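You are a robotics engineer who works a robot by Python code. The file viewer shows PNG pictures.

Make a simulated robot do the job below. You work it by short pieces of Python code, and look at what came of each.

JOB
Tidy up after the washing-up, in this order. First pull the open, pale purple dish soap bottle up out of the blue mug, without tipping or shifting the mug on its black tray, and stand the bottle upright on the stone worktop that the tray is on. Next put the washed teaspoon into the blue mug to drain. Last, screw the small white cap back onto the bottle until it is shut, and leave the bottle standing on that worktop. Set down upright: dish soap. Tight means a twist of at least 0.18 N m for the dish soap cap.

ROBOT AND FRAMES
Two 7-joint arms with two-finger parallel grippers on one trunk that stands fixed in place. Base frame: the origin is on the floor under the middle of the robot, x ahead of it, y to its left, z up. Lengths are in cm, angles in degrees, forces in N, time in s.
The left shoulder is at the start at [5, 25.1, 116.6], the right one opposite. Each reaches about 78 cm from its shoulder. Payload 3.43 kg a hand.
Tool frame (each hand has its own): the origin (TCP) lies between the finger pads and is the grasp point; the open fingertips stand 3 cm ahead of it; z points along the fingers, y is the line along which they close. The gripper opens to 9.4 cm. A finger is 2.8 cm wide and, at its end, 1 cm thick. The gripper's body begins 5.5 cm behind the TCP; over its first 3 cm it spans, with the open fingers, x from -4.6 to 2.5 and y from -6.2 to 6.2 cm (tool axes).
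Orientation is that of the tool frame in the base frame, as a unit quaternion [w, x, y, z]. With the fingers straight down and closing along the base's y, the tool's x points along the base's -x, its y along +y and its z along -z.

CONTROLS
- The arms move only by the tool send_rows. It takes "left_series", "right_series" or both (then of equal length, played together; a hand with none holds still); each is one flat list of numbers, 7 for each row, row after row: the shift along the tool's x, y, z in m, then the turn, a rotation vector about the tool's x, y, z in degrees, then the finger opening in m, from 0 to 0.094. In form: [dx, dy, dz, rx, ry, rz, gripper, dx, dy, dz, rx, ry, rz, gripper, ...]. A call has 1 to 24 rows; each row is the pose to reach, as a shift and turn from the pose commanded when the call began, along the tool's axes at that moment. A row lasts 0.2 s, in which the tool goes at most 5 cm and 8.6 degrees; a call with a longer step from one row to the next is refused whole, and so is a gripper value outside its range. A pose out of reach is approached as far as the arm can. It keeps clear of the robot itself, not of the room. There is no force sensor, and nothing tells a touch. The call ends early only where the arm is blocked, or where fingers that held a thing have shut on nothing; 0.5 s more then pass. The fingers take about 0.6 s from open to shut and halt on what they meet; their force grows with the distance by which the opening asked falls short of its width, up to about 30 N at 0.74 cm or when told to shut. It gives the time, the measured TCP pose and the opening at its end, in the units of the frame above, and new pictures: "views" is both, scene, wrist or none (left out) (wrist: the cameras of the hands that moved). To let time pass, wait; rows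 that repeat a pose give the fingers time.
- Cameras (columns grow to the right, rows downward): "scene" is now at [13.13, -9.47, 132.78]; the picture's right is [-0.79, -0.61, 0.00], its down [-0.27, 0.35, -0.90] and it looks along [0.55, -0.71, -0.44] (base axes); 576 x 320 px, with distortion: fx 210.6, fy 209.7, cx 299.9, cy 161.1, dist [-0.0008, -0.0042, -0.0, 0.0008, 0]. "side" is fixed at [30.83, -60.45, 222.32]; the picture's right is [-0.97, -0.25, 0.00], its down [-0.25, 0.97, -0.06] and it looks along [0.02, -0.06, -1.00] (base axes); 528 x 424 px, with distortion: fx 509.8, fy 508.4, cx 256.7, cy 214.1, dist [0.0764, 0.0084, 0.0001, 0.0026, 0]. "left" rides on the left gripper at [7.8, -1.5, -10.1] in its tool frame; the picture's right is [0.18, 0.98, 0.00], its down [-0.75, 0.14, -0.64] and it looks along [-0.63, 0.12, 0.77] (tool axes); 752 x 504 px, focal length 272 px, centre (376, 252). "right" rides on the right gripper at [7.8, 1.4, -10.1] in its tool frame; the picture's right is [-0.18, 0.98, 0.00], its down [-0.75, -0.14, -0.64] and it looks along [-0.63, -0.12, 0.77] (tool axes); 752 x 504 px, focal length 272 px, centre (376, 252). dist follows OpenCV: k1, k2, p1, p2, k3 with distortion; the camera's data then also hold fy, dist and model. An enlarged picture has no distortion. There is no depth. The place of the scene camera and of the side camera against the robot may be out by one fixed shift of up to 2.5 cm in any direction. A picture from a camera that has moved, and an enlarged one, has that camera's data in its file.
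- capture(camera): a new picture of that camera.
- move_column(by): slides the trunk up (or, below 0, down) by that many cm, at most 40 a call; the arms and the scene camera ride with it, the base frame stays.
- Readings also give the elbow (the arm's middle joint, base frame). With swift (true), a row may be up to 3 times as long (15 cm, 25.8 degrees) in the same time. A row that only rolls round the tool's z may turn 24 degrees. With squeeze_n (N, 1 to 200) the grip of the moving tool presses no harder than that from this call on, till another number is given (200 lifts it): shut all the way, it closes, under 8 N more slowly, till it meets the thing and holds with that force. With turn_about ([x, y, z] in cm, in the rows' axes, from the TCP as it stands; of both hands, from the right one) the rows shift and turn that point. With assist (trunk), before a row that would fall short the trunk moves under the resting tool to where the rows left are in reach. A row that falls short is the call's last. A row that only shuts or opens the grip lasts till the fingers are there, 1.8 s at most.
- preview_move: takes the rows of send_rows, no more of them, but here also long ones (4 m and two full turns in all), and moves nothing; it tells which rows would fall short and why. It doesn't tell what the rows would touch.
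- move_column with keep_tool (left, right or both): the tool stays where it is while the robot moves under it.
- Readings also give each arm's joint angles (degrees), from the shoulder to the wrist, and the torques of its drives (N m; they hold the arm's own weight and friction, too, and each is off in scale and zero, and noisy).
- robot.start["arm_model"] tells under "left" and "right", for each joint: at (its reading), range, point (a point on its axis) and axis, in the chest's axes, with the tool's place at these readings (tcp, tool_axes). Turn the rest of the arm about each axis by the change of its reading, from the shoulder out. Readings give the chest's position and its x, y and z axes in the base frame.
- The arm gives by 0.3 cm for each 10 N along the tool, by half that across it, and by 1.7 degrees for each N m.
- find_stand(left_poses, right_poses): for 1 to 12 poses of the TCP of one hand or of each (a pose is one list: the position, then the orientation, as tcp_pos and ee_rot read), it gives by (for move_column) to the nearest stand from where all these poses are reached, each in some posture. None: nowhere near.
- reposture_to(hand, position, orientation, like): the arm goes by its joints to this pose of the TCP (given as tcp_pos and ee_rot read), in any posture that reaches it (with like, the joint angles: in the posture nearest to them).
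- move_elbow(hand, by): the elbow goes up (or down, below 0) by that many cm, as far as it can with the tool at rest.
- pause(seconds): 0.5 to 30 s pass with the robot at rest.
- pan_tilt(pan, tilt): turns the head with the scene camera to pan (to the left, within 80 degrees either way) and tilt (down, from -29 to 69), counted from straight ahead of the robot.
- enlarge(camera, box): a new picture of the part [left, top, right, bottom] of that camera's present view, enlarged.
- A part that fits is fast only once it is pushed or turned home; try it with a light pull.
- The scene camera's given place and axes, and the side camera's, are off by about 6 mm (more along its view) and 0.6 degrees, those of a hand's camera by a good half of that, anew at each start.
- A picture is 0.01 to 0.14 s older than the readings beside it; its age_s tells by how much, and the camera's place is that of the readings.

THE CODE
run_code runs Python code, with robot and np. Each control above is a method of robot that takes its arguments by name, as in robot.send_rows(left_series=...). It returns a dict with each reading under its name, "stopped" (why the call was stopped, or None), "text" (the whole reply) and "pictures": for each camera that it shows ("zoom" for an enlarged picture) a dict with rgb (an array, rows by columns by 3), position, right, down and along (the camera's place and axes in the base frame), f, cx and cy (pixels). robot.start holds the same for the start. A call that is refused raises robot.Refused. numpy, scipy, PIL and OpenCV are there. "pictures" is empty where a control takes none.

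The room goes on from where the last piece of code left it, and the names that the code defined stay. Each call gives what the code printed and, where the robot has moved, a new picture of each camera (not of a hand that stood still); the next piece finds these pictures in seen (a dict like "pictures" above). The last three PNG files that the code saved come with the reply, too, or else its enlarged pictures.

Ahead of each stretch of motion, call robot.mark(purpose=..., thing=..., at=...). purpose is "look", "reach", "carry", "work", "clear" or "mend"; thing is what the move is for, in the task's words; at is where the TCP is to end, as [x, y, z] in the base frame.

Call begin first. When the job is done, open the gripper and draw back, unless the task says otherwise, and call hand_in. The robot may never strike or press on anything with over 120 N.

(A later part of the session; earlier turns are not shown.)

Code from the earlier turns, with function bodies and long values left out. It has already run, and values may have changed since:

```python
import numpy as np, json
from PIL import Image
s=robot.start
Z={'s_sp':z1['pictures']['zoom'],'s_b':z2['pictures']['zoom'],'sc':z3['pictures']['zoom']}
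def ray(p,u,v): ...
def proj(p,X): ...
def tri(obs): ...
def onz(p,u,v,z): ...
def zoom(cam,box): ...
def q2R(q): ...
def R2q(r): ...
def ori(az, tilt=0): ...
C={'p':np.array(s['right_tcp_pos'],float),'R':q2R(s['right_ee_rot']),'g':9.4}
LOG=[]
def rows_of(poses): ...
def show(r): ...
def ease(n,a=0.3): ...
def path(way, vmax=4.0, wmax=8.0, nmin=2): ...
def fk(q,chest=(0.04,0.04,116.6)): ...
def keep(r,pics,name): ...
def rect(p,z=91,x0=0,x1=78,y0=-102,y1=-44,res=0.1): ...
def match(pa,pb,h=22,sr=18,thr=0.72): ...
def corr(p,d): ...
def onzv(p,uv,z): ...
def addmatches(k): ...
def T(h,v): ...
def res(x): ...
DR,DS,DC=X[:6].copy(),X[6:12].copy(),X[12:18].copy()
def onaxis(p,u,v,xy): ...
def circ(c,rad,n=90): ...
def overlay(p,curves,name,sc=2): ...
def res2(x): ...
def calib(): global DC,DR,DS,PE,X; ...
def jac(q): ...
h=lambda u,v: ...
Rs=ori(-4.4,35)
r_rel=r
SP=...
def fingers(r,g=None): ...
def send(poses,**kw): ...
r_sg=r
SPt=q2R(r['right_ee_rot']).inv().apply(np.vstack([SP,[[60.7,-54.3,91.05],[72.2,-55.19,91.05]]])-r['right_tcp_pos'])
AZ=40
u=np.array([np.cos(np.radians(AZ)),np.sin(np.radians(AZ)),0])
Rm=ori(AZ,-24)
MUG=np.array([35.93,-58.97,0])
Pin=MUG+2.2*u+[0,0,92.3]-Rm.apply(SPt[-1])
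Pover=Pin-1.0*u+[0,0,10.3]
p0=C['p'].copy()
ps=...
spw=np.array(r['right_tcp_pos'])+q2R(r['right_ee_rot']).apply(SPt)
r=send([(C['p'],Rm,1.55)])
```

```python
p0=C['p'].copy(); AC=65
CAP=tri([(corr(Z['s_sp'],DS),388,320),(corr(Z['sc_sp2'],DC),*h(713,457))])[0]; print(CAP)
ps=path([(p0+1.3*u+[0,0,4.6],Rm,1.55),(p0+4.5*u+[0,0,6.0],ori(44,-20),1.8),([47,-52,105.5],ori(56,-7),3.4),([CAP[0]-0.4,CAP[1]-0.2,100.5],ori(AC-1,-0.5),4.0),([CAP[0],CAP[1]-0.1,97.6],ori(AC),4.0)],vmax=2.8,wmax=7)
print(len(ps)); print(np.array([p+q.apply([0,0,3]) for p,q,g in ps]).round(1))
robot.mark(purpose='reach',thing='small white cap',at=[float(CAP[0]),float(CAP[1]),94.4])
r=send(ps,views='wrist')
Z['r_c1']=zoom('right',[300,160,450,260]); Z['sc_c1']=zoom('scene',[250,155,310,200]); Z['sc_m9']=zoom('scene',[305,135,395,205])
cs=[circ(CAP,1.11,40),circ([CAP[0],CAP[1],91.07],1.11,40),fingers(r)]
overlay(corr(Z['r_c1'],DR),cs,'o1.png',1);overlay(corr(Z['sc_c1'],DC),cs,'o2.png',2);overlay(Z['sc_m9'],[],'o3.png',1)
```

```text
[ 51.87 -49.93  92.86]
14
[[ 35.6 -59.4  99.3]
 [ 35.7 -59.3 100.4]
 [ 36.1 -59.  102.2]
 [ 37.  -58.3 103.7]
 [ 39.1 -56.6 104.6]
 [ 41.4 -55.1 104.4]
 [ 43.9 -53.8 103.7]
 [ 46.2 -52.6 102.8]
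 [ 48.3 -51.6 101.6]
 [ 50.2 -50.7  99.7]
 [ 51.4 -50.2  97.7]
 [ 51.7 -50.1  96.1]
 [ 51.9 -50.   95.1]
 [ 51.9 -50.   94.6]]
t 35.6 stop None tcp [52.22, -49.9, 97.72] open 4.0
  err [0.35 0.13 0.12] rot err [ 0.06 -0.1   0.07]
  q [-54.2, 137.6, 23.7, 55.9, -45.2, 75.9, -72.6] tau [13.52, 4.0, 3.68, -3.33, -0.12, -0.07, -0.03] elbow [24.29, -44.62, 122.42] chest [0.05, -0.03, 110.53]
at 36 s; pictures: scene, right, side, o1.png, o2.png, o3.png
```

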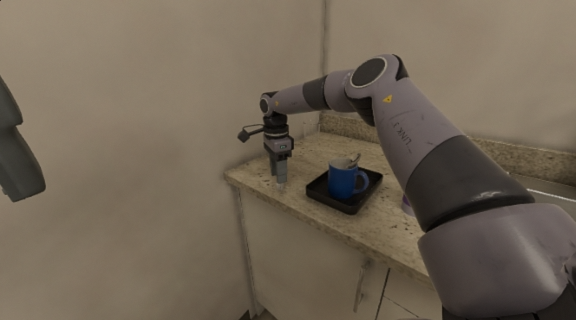

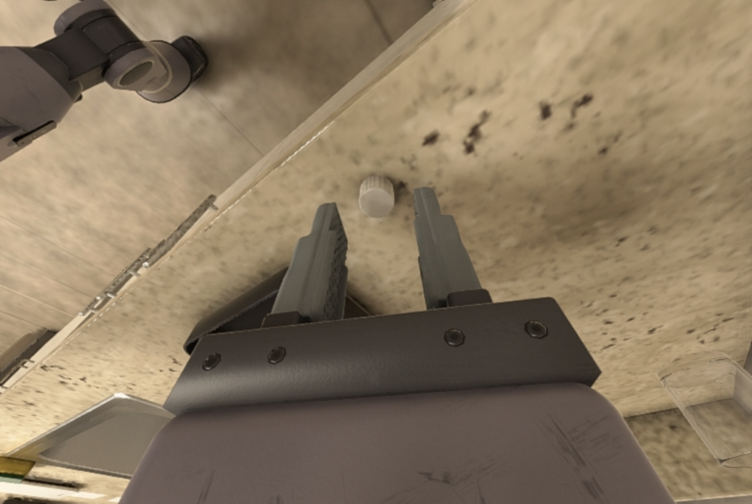

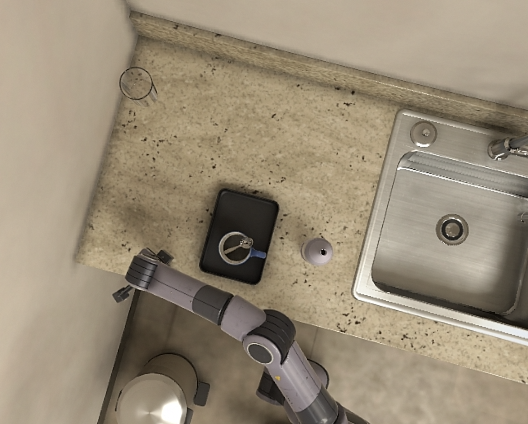

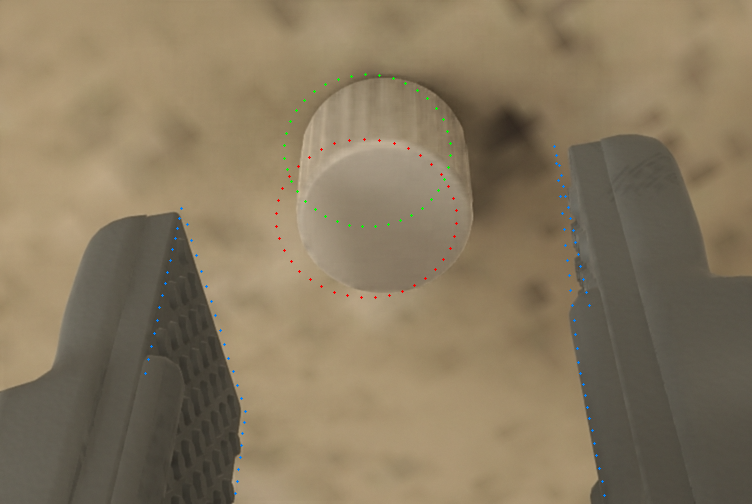

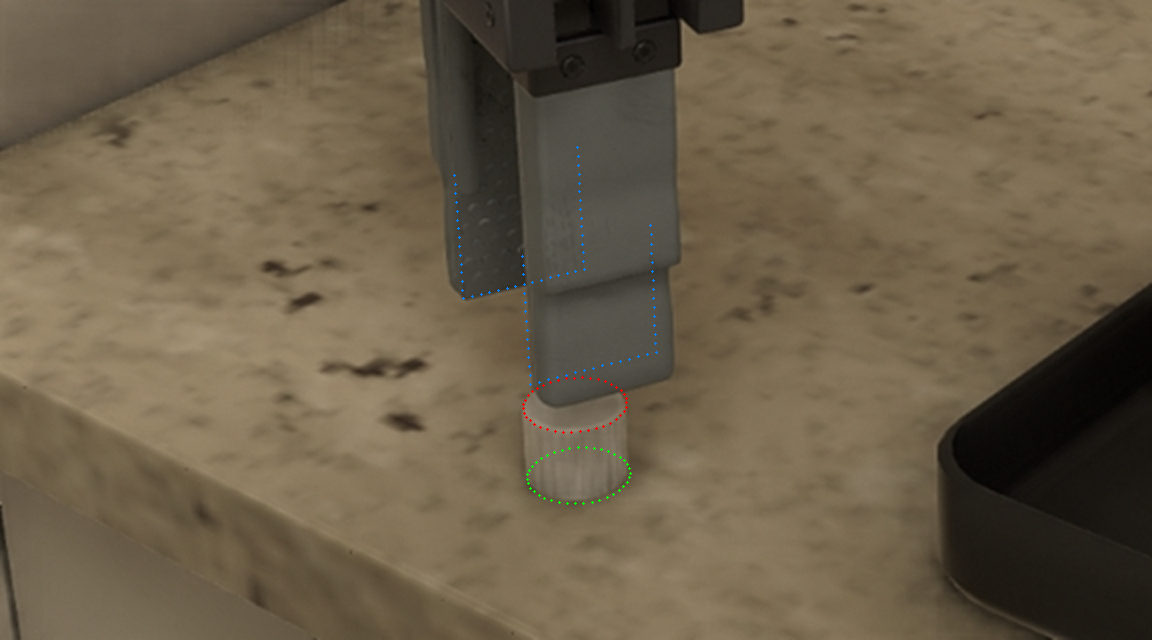

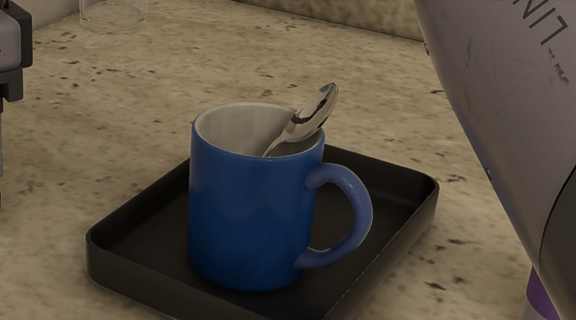

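```python
c1=onz(corr(Z['r_c1'],DR),385,217.5,92.75); d=c1-np.array(r['right_tcp_pos']); print(c1,d)
tgt=C['p']+[d[0]-0.04,d[1]+0.02,94.42-r['right_tcp_pos'][2]]
r=send(path([(tgt,ori(AC),3.2)],vmax=1.3),views='wrist')
Z['r_c2']=zoom('right',[300,170,450,270]); r_c2=r
r=send([(C['p'],ori(AC),0)],squeeze_n=30); r_cg=r
Z['r_c3']=zoom('right',[300,170,450,270]); Z['sc_c3']=zoom('scene',[250,160,310,205])
def tc(r,zt,rad,off=(0,0),n=40):
    return np.array(r['right_tcp_pos'])+q2R(r['right_ee_rot']).apply(circ([off[0],off[1],zt],rad,n))
zb=r['right_tcp_pos'][2]-91.05; print('cap bottom in tool z',zb)
cs=[tc(r,zb-1.78,1.09),tc(r,zb,1.09),fingers(r)]
overlay(corr(Z['r_c3'],DR),cs,'o1.png',1);overlay(corr(Z['sc_c3'],DC),cs,'o2.png',2)
```

```text
[ 52.06 -50.07  92.75] [-0.16 -0.17 -4.97]
t 36.8 stop None tcp [51.81, -50.08, 94.36] open 3.32
  err [0.14 0.1  0.06] rot err [-0.16  0.04  0.16]
  q [-56.4, 136.2, 23.1, 58.6, -45.9, 71.3, -72.0] tau [12.33, 4.63, 4.22, -3.61, 0.04, 0.12, -0.13] elbow [24.31, -45.23, 121.42] chest [0.05, -0.03, 110.53]
t 37.5 stop None tcp [51.81, -50.06, 94.35] open 2.09
  err [0.14 0.12 0.05] rot err [-0.16  0.04  0.16]
  q [-56.4, 136.2, 23.1, 58.6, -45.8, 71.3, -72.0] tau [13.01, 3.89, 4.01, -3.43, -0.04, 0.02, -0.07] elbow [24.31, -45.23, 121.42] chest [0.05, -0.02, 110.53]
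cap bottom in tool z 3.299999999999997
at 38 s; pictures: scene, right, side, o1.png, o2.png
```

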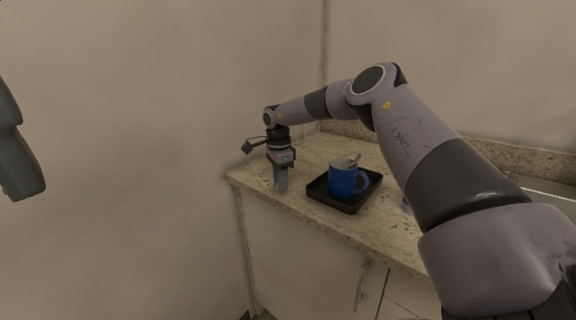

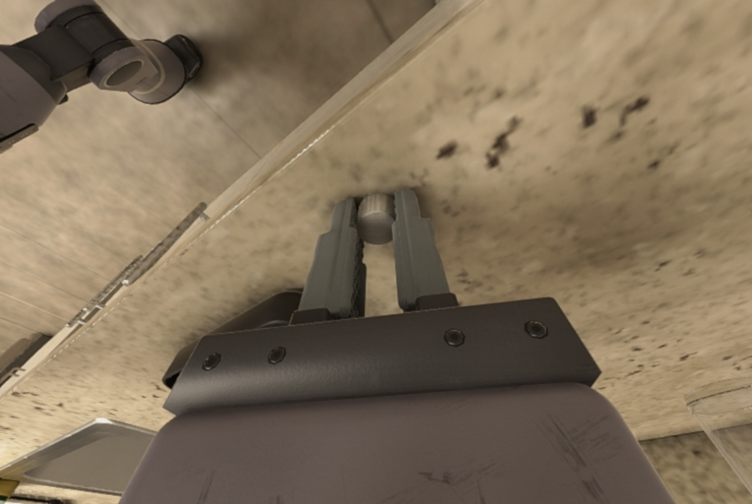

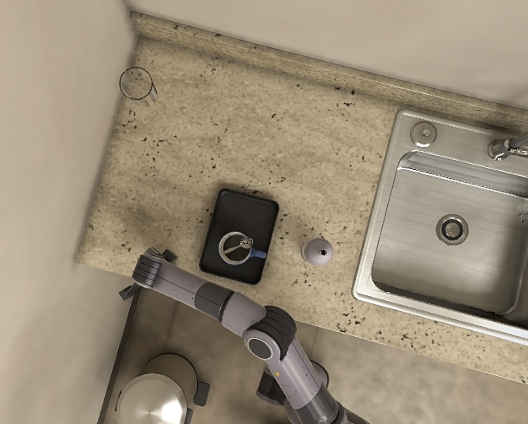

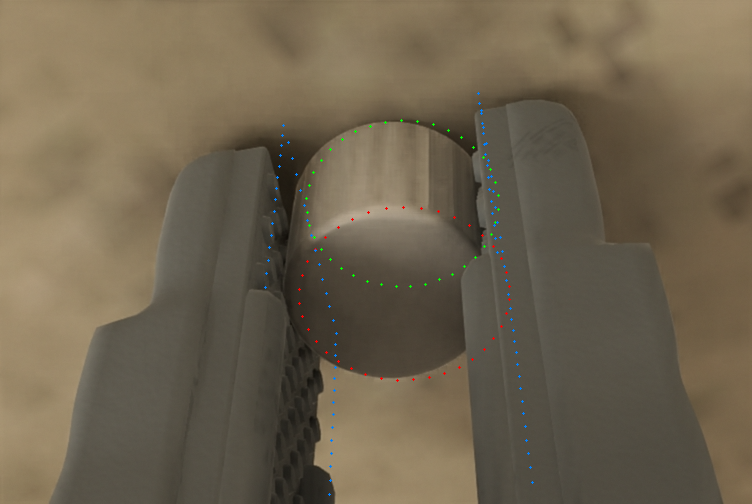

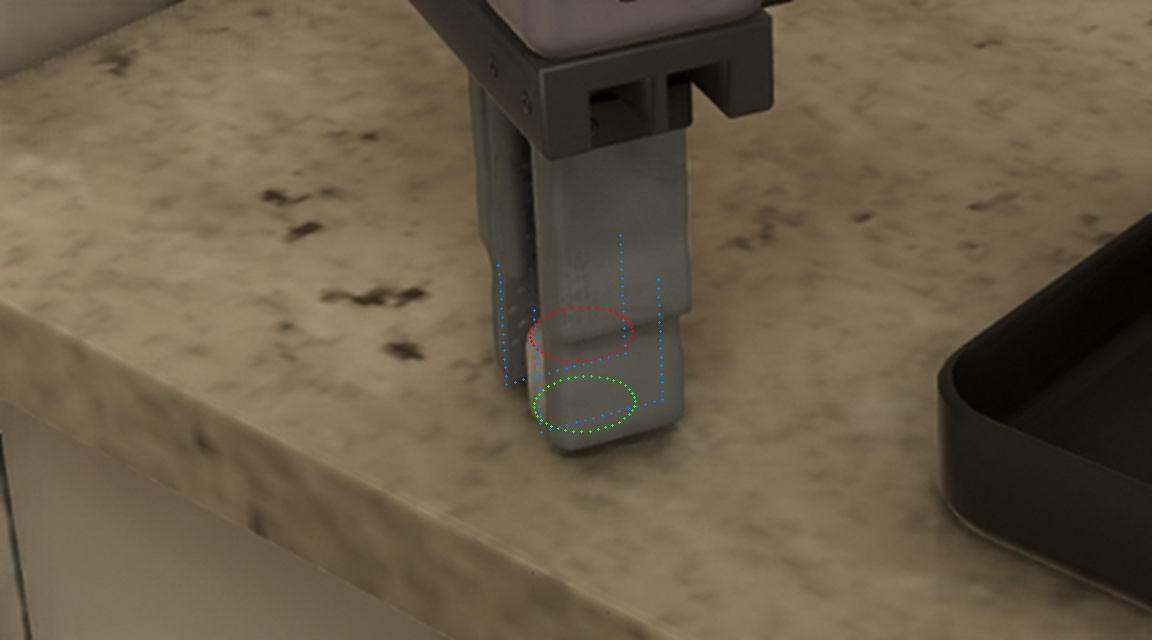

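```python
BP=np.array([17.02,-63.18,113.33]); A0=128; CO=np.array([0,-0.11,0])
off=np.array(r['right_tcp_pos'])-C['p']
Pb=BP+[0,0,3.3+1.1]-ori(A0).apply(CO)-off
p0=C['p'].copy()
ps=path([(p0+[-0.2,-0.1,4.5],ori(AC+1),0),([46,-52.2,110],ori(80),0),([33,-57.2,118.2],ori(105),0),([21,-61.8,119.2],ori(123),0),(Pb,ori(A0),0)],vmax=4.2,wmax=8)
print(len(ps))
robot.mark(purpose='carry',thing='small white cap',at=[17.0,-63.2,115.5])
r=send(ps,views='wrist'); print([l for l in r['text'].split('\n') if 'allow' in l])
Z['r_c4']=zoom('right',[300,150,450,250]); Z['sc_c4']=zoom('scene',[405,105,470,150]); Z['r_c4w']=zoom('right',[280,70,480,260])
cs=[tc(r,3.3,1.09,CO),circ(BP,0.76,40),circ(BP-[0,0,2.25],0.76,40)]
overlay(corr(Z['r_c4'],DR),cs,'o1.png',2);overlay(corr(Z['sc_c4'],DC),cs,'o2.png',2)
```

```text
18
t 41.4 stop None tcp [16.89, -63.14, 117.73] open 2.09
  err [-0.08  0.09  0.05] rot err [ 0.16 -0.2  -0.05]
  q [39.4, 130.7, -30.4, 79.6, -61.6, 109.6, -157.5] tau [0.23, 8.23, 5.43, -1.77, -0.08, 0.14, -0.08] elbow [-5.38, -48.31, 126.17] chest [-0.05, -0.02, 110.59]
["right joints allow a turn about the tool's z of: [340.0, -10.0]"]
at 41 s; pictures: scene, right, side, o1.png, o2.png
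```

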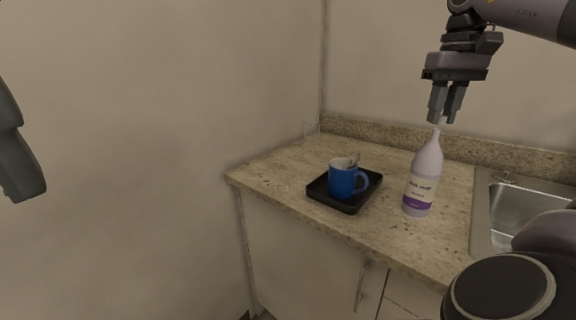

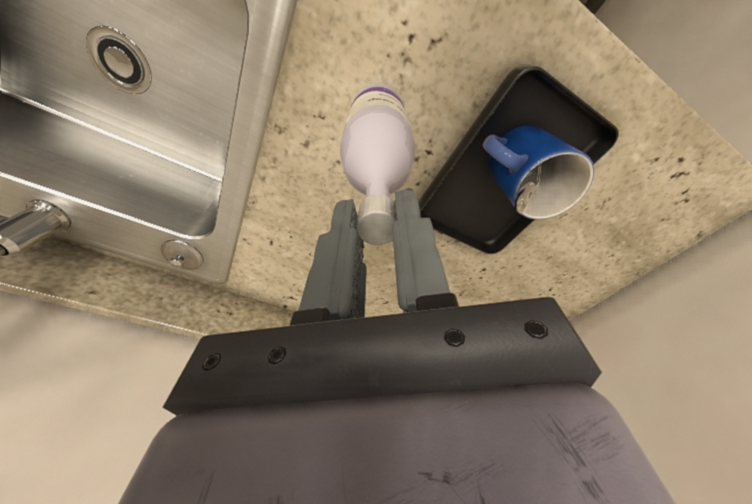

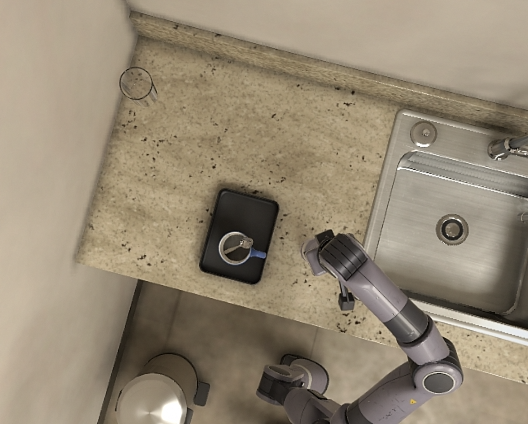

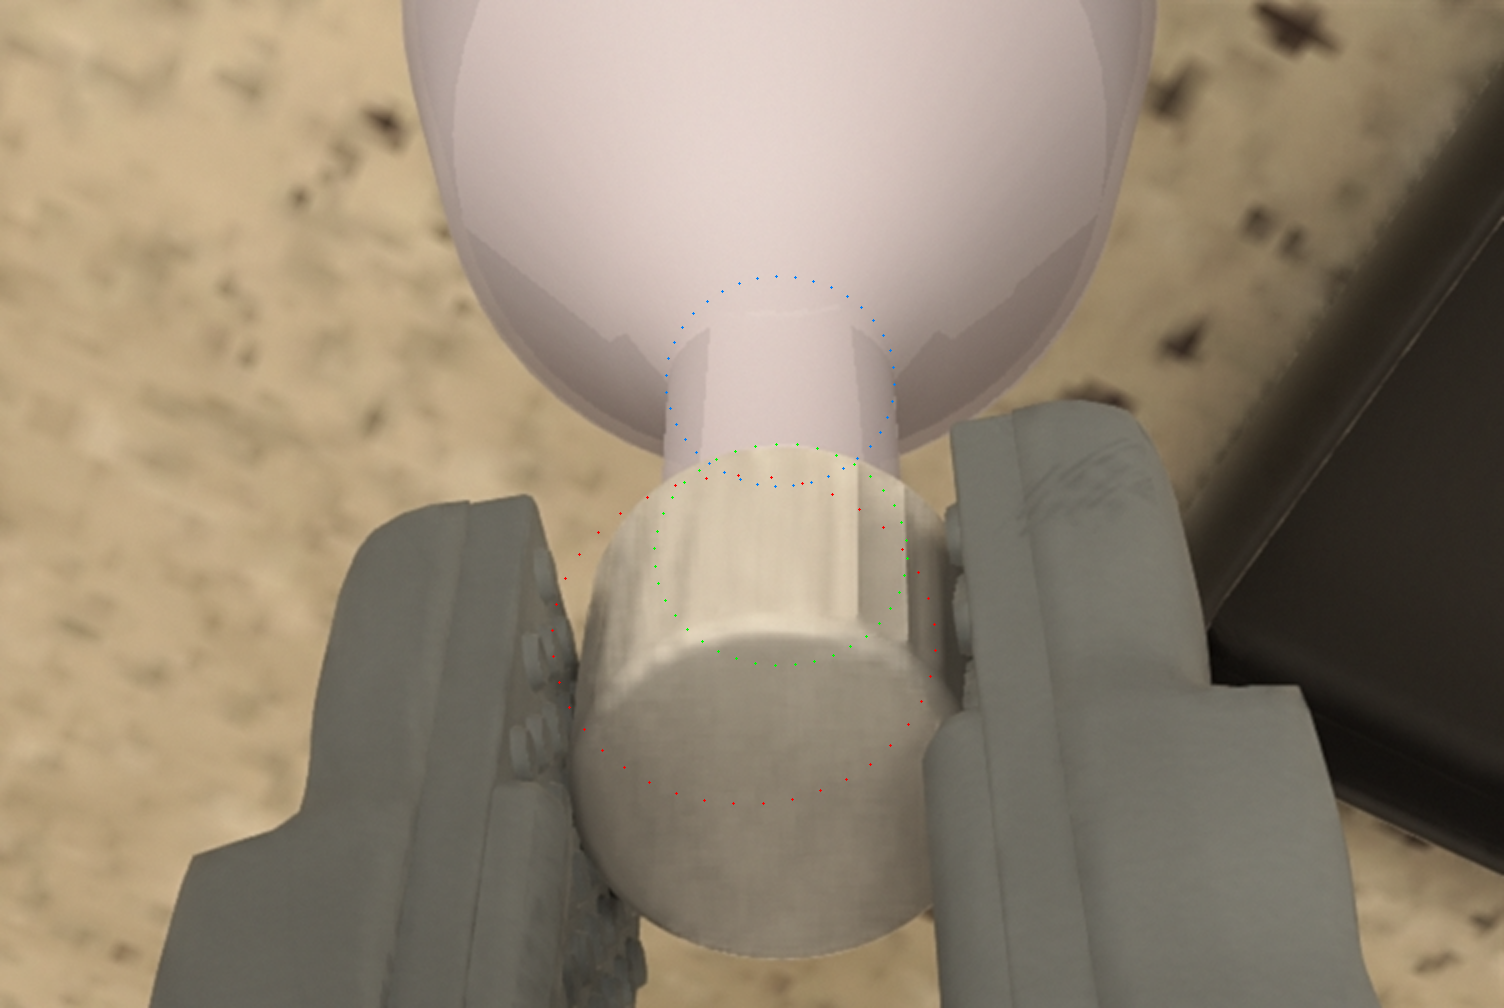

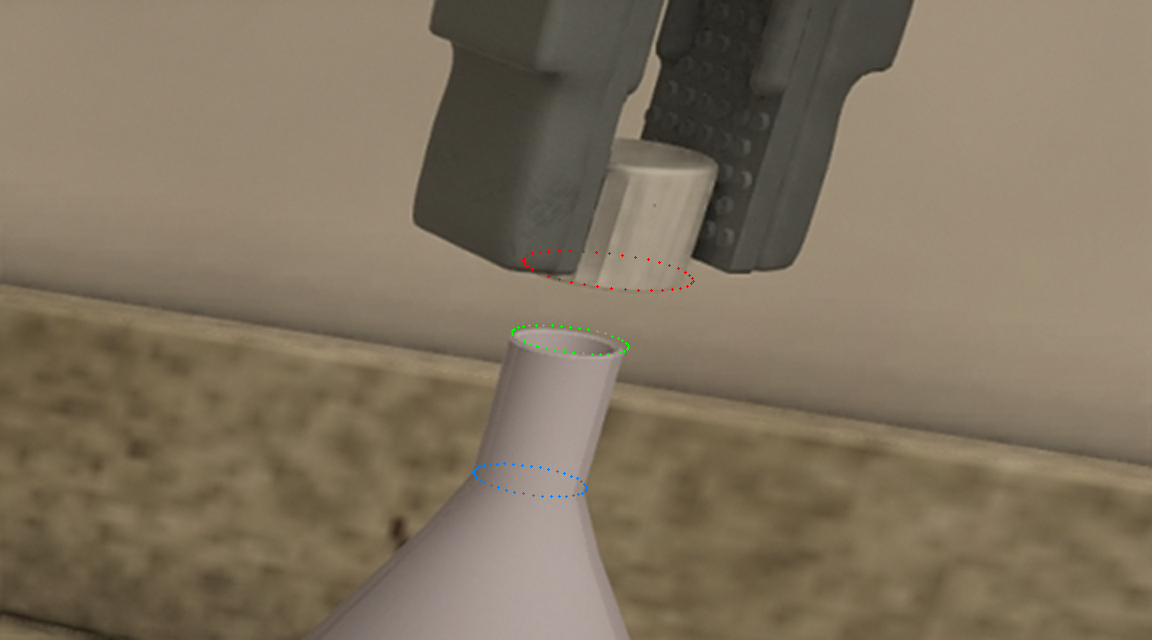

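```python
prs=[(s,Z['r_top0']),(LOG[0],Z['r_top1']),(LOG[1],Z['r_top2']),(r_rel,Z['r_top4']),(r_sg,Z['r_sp5']),(r_c2,Z['r_c2']),(r_cg,Z['r_c3']),(r,Z['r_c4'])]+[(l,l['pictures']['right']) for l in LOG if 'right' in l['pictures']]
A=[]
for l,p in prs:
    Ri=q2R(l['right_ee_rot']).inv(); A.append(np.r_[Ri.apply(p['position']-l['right_tcp_pos']),Ri.apply(p['right']),Ri.apply(p['down']),Ri.apply(p['along'])])
A=np.array(A); print(A[:,:3].round(2)); m=A.mean(0); print(m.round(4),A.std(0).round(3))
def intool(p):
    q=dict(p); q['position'],q['right'],q['down'],q['along']=m[:3],m[3:6],m[6:9],m[9:]; return corr(q,DR)
pt=intool(Z['r_c4'])
print('cap top centre',onz(pt,*h(778,790),1.52),'finger corners',onz(pt,*h(531,495),3),onz(pt,*h(950,423),3))
print('cap bottom near edge',onz(pt,*h(778,444),3.3))
zn=r['right_tcp_pos'][2]-111.08
print('neck base',onz(pt,*h(665,378),zn),onz(pt,*h(896,378),zn))
overlay(pt,[circ([0,0,3.3],1.09,40),circ([0,0,1.55],1.09,40),circ([0,0,zn],0.76,40),circ([0,0,zn+3.15],2.55,80)],'o1.png',2)
overlay(intool(Z['r_c4w']),[circ([0,0,zn+3.15],2.55,60),circ([0,0,zn+7.3],3.22,60),circ([0,0,zn+19.6],3.2,60)],'o2.png',2)
```

```text
[[  7.86   1.49 -10.12]
 [  7.75   1.37 -10.  ]
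 [  7.81   1.4   -9.97]
 [  7.85   1.39 -10.08]
 [  7.76   1.37 -10.11]
 [  7.7    1.24 -10.12]
 [  7.7    1.25 -10.13]
 [  7.75   1.55 -10.06]
 [  7.75   1.37 -10.  ]
 [  7.81   1.4   -9.97]
 [  7.88   1.42 -10.05]
 [  7.71   1.35 -10.16]
 [  7.89   1.36 -10.08]
 [  7.61   1.39 -10.17]
 [  7.76   1.43 -10.12]
 [  7.81   1.42 -10.07]
 [  7.77   1.41 -10.02]
 [  7.7    1.24 -10.12]
 [  7.75   1.55 -10.06]]
[  7.7681   1.3903 -10.0755  -0.1837   0.983   -0.0003  -0.7534  -0.141   -0.6423  -0.6314  -0.1178   0.7665] [0.069 0.082 0.059 0.001 0.    0.001 0.001 0.001 0.001 0.001 0.001 0.001]
cap top centre [ 0.21 -0.01  1.52] finger corners [ 1.31 -1.15  3.  ] [1.33 1.11 3.  ]
cap bottom near edge [1.21 0.17 3.3 ]
neck base [ 0.08 -0.78  6.65] [-0.2   0.73  6.65]
at 41 s; pictures: o1.png, o2.png
```

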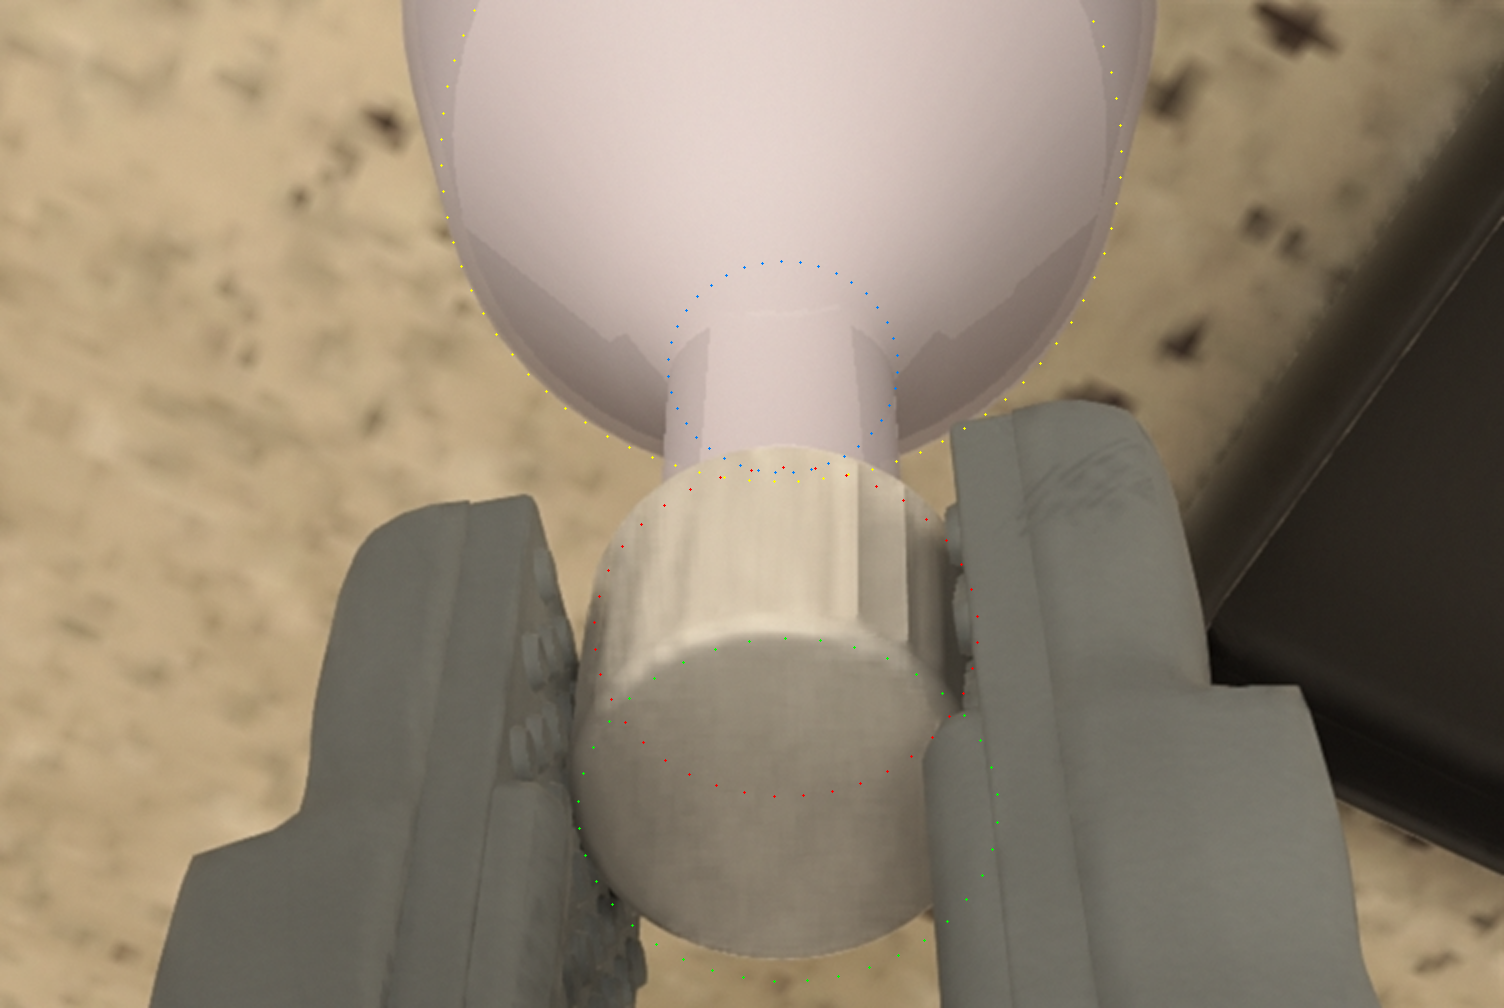

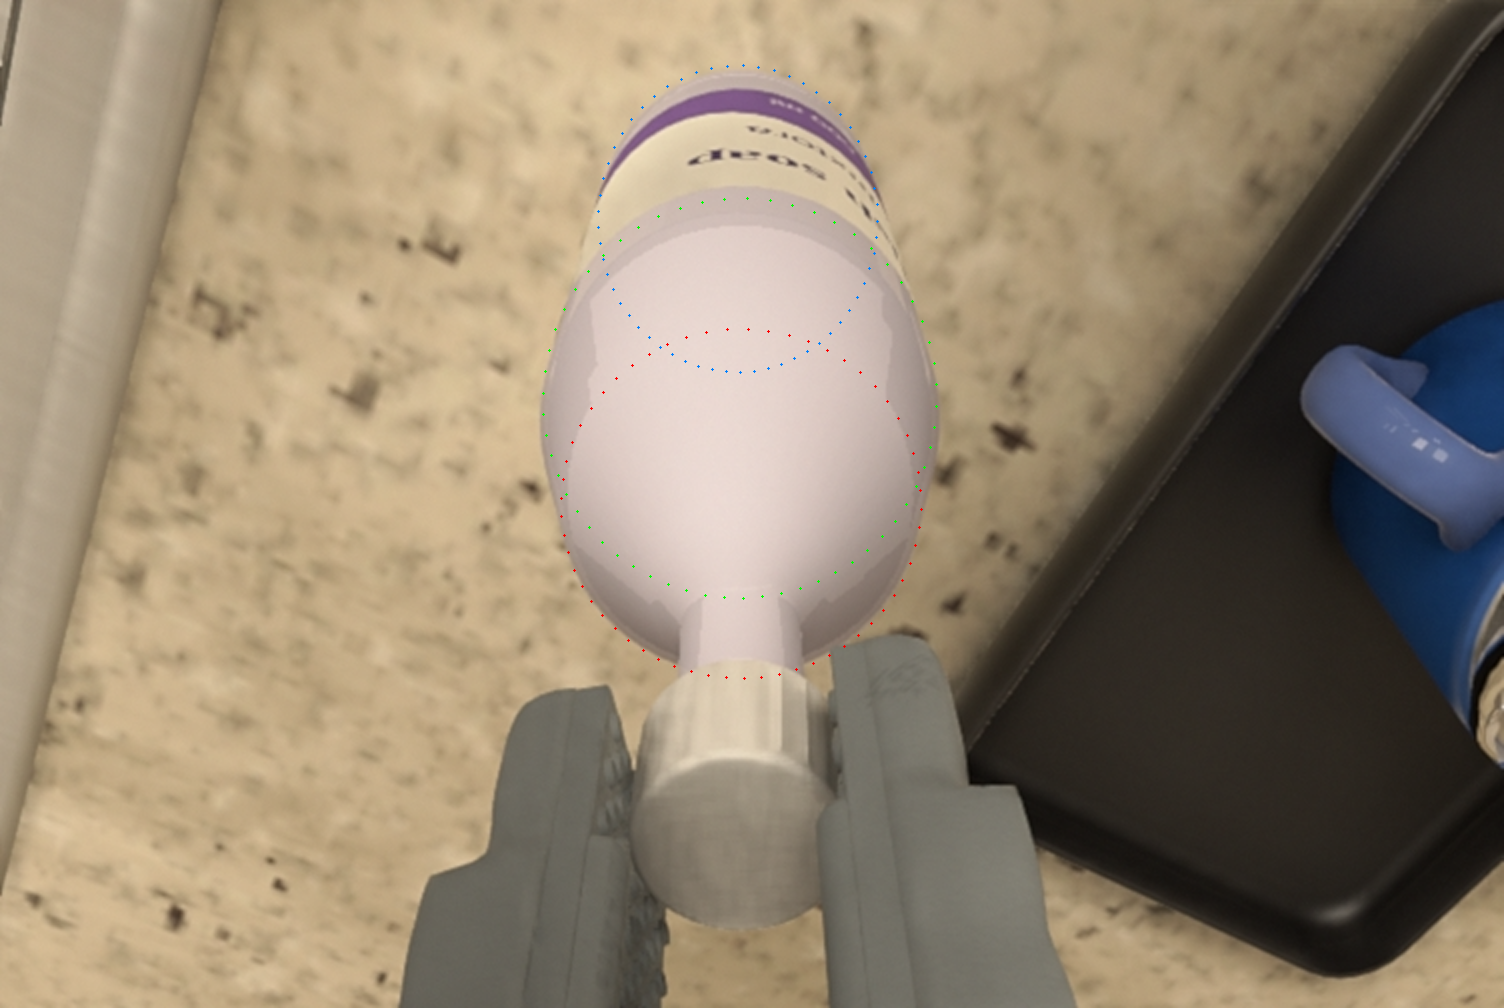

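```python
CO=np.array([0.13,-0.02,0]); r_free=r
def force(r,r0=None):
    r0=r0 or r_free; J=jac(r['right_joint angles']); d=np.array(r['right_joint torques'])-r0['right_joint torques']
    w=1/np.array([.4,.4,.3,.25,.1,.1,.05]); a=J[:4,2]*w[:4]
    return round(float(-(a@(d[:4]*w[:4]))/(a@a)),1), round(float(d[6]),2)
Z['sc_l0']=zoom('scene',[385,165,455,225])
r=send(path([(C['p']+[0.16,-0.1,-0.7],ori(A0),0),(C['p']+[0.16,-0.1,-1.75],ori(A0),0)],vmax=0.5),views='wrist')
print('press N, twist',force(r))
Z['r_c5']=zoom('right',[300,150,450,250]); Z['sc_c5']=zoom('scene',[405,105,470,150])
zn=r['right_tcp_pos'][2]-111.08
overlay(intool(Z['r_c5']),[circ(CO+[0,0,3.3],1.09,40),circ(CO+[0,0,zn],0.76,40),circ(CO+[0,0,zn+3.15],2.5,80)],'o1.png',1);overlay(corr(Z['sc_c5'],DC),[circ(BP,0.76,40),circ(BP-[0,0,2.25],0.76,40)],'o2.png',2)
```

```text
t 42.6 stop None tcp [17.05, -63.11, 116.41] open 2.09
  err [-0.08  0.22  0.48] rot err [ 0.21 -0.87 -0.05]
  q [41.7, 130.2, -32.8, 82.0, -62.7, 107.7, -156.6] tau [-1.42, 4.89, 1.68, -0.09, 0.21, 0.37, -0.01] elbow [-5.84, -48.71, 125.41] chest [-0.03, 0.05, 110.58]
press N, twist (13.5, 0.07)
at 43 s; pictures: scene, right, side, o1.png, o2.png
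```

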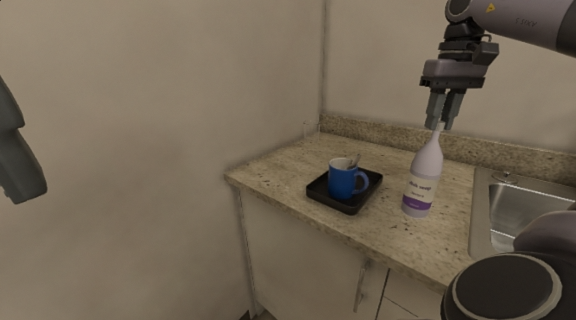

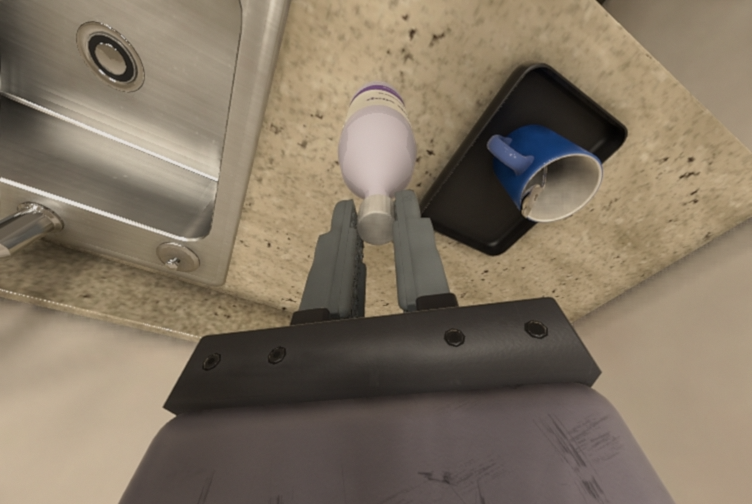

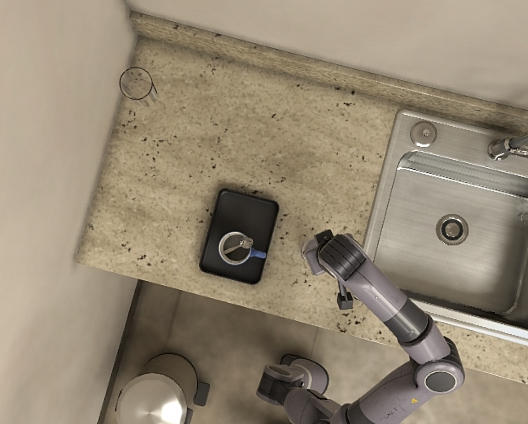

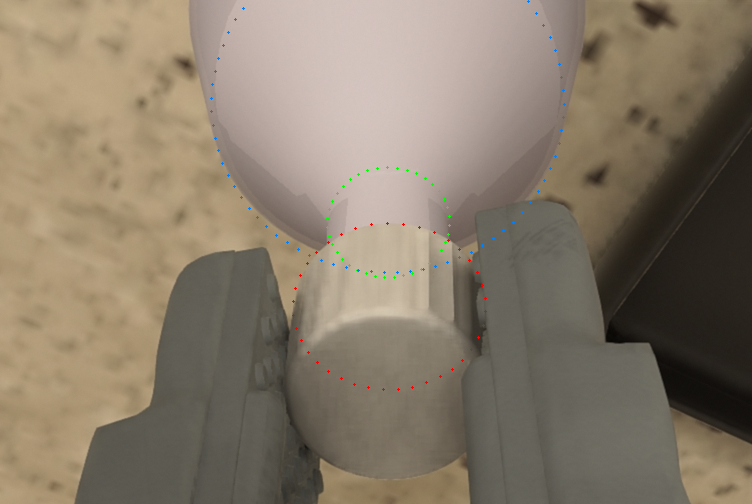

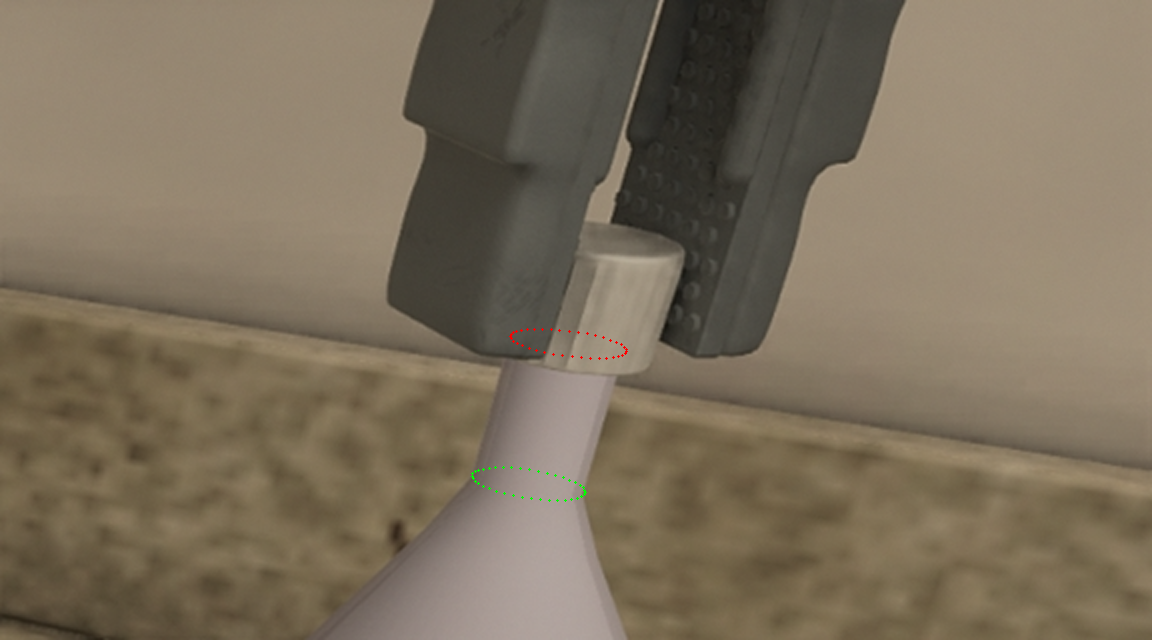

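```python
CO=np.array([0.12,-0.02,0]); ST={'az':A0}
def turn(deg,dz=0,dxy=(0,0),step=20):
    n=int(np.ceil(abs(deg)/step)); c0=C['p']+C['R'].apply(CO); ps=[]
    for e in np.arange(1,n+1)/n:
        Rr=ori(ST['az']-deg*e); ps.append((c0+np.array([dxy[0],dxy[1],dz])*e-Rr.apply(CO),Rr,C['g']))
    return ps
def look(tag):
    Z['sc_c'+tag]=zoom('scene',[405,105,470,150]); Z['sc_l'+tag]=zoom('scene',[385,165,455,225]); Z['r_c'+tag]=zoom('right',[280,70,480,260])
    overlay(corr(Z['sc_c'+tag],DC),[circ(BP,0.76,40),circ(BP-[0,0,2.25],0.76,40)],'o1.png',2)
    Image.fromarray(np.hstack([Z['sc_l0']['rgb'],Z['sc_l'+tag]['rgb']])).save('o2.png')
    overlay(Z['r_c'+tag],[],'o3.png',1)
robot.mark(purpose='work',thing='small white cap',at=[17.0,-63.2,115.5])
try:
    print(robot.preview_move(right_series=rows_of(turn(100,0.1)))['text'])
    r=send(turn(100,0.1),views='wrist')
except robot.Refused as e:
    print('refused',e); r=send(turn(100,0.1,step=8.4),views='wrist')
ST['az']-=100
print('press N, twist',force(r)); look('6')
```

```text
every row is in reach
t 44.1 stop None tcp [16.95, -63.28, 115.91] open 2.06
  err [ 0.01  0.04 -0.12] rot err [-0.06 -0.25 -0.13]
  q [31.8, 139.5, -40.3, 82.1, -50.5, 97.7, -63.7] tau [0.49, 8.91, 5.17, -2.84, -0.09, -0.15, -0.13] elbow [-5.22, -45.44, 129.73] chest [-0.02, -0.0, 110.42]
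press N, twist (-2.2, -0.05)
at 44 s; pictures: scene, right, side, o1.png, o2.png, o3.png
```

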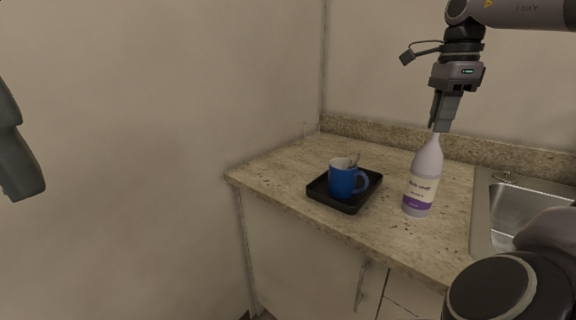

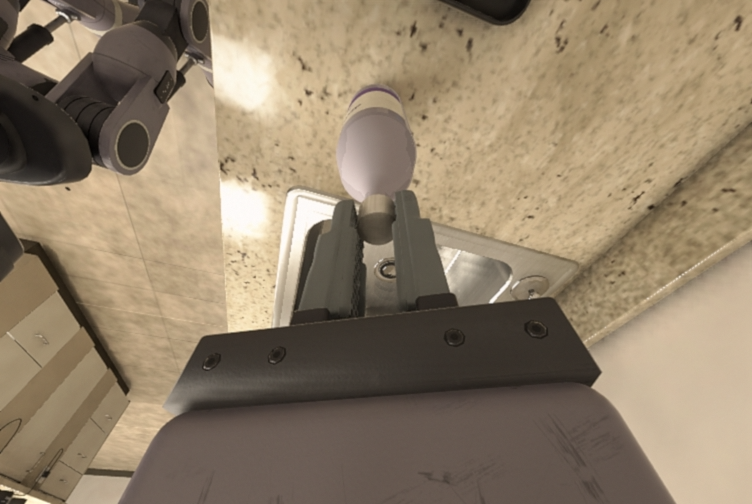

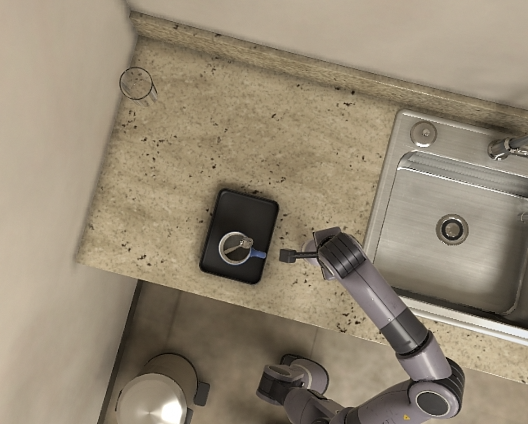

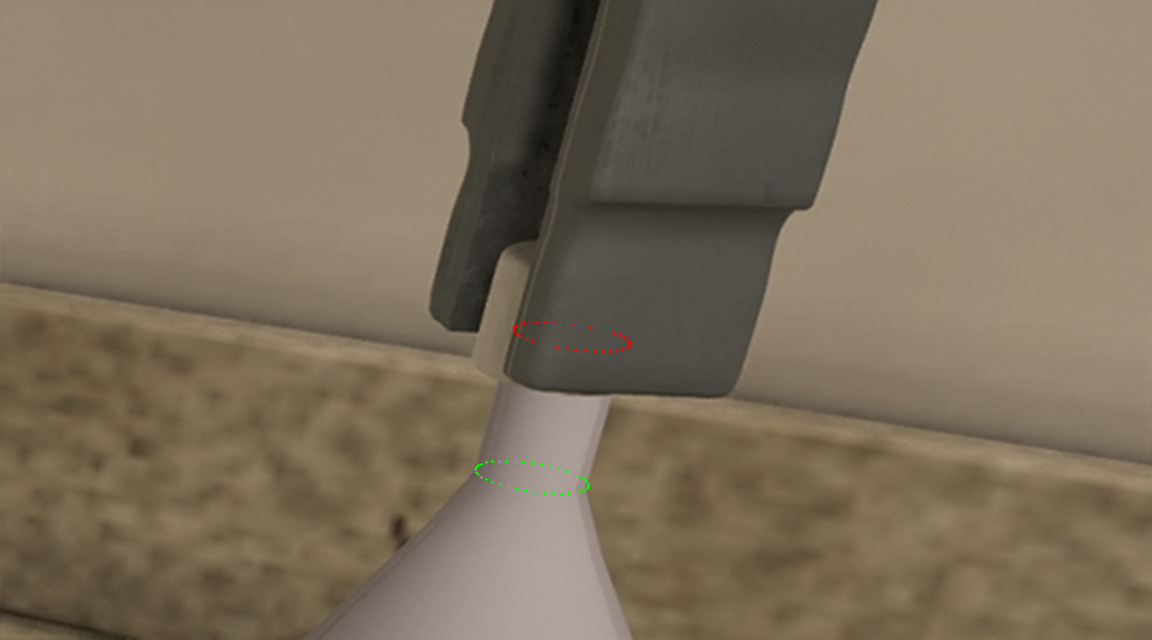

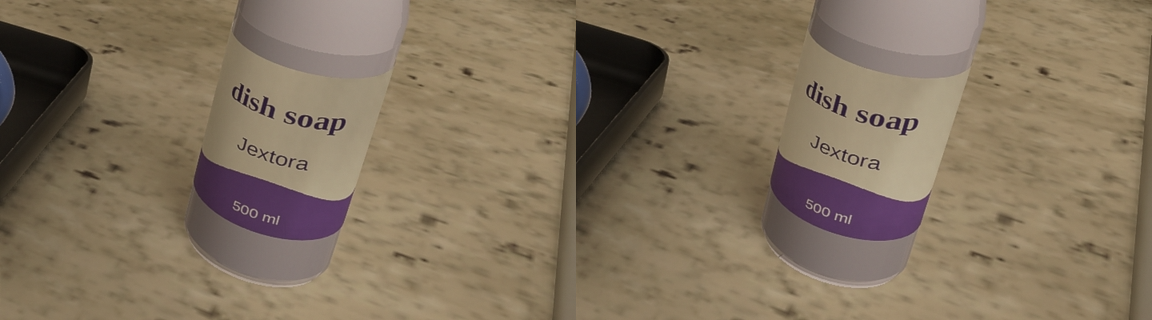

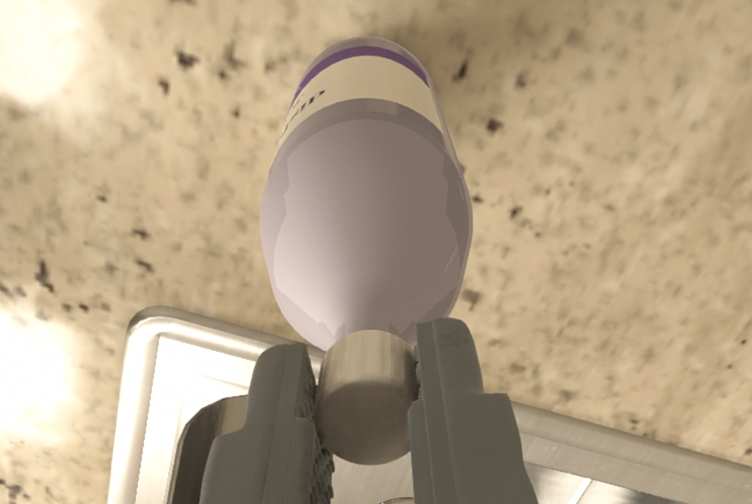

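```python
r_free2=r
r=send([(C['p']+[0,0,-0.2],C['R'],0),(C['p']+[0,0,-0.4],C['R'],0)],views='wrist')
print('press N, twist',force(r),force(r,r_free2)); look('7')
```

```text
t 44.7 stop None tcp [16.89, -63.23, 115.7] open 2.06
  err [-0.05  0.09  0.07] rot err [-0.11 -0.03 -0.13]
  q [32.2, 139.5, -40.6, 82.5, -50.6, 97.3, -63.7] tau [0.48, 8.11, 5.03, -2.92, -0.11, -0.16, -0.04] elbow [-5.23, -45.42, 130.0] chest [-0.02, -0.02, 110.42]
press N, twist (-1.2, 0.04) (0.9, 0.09)
at 45 s; pictures: scene, side, o1.png, o2.png, o3.png
```

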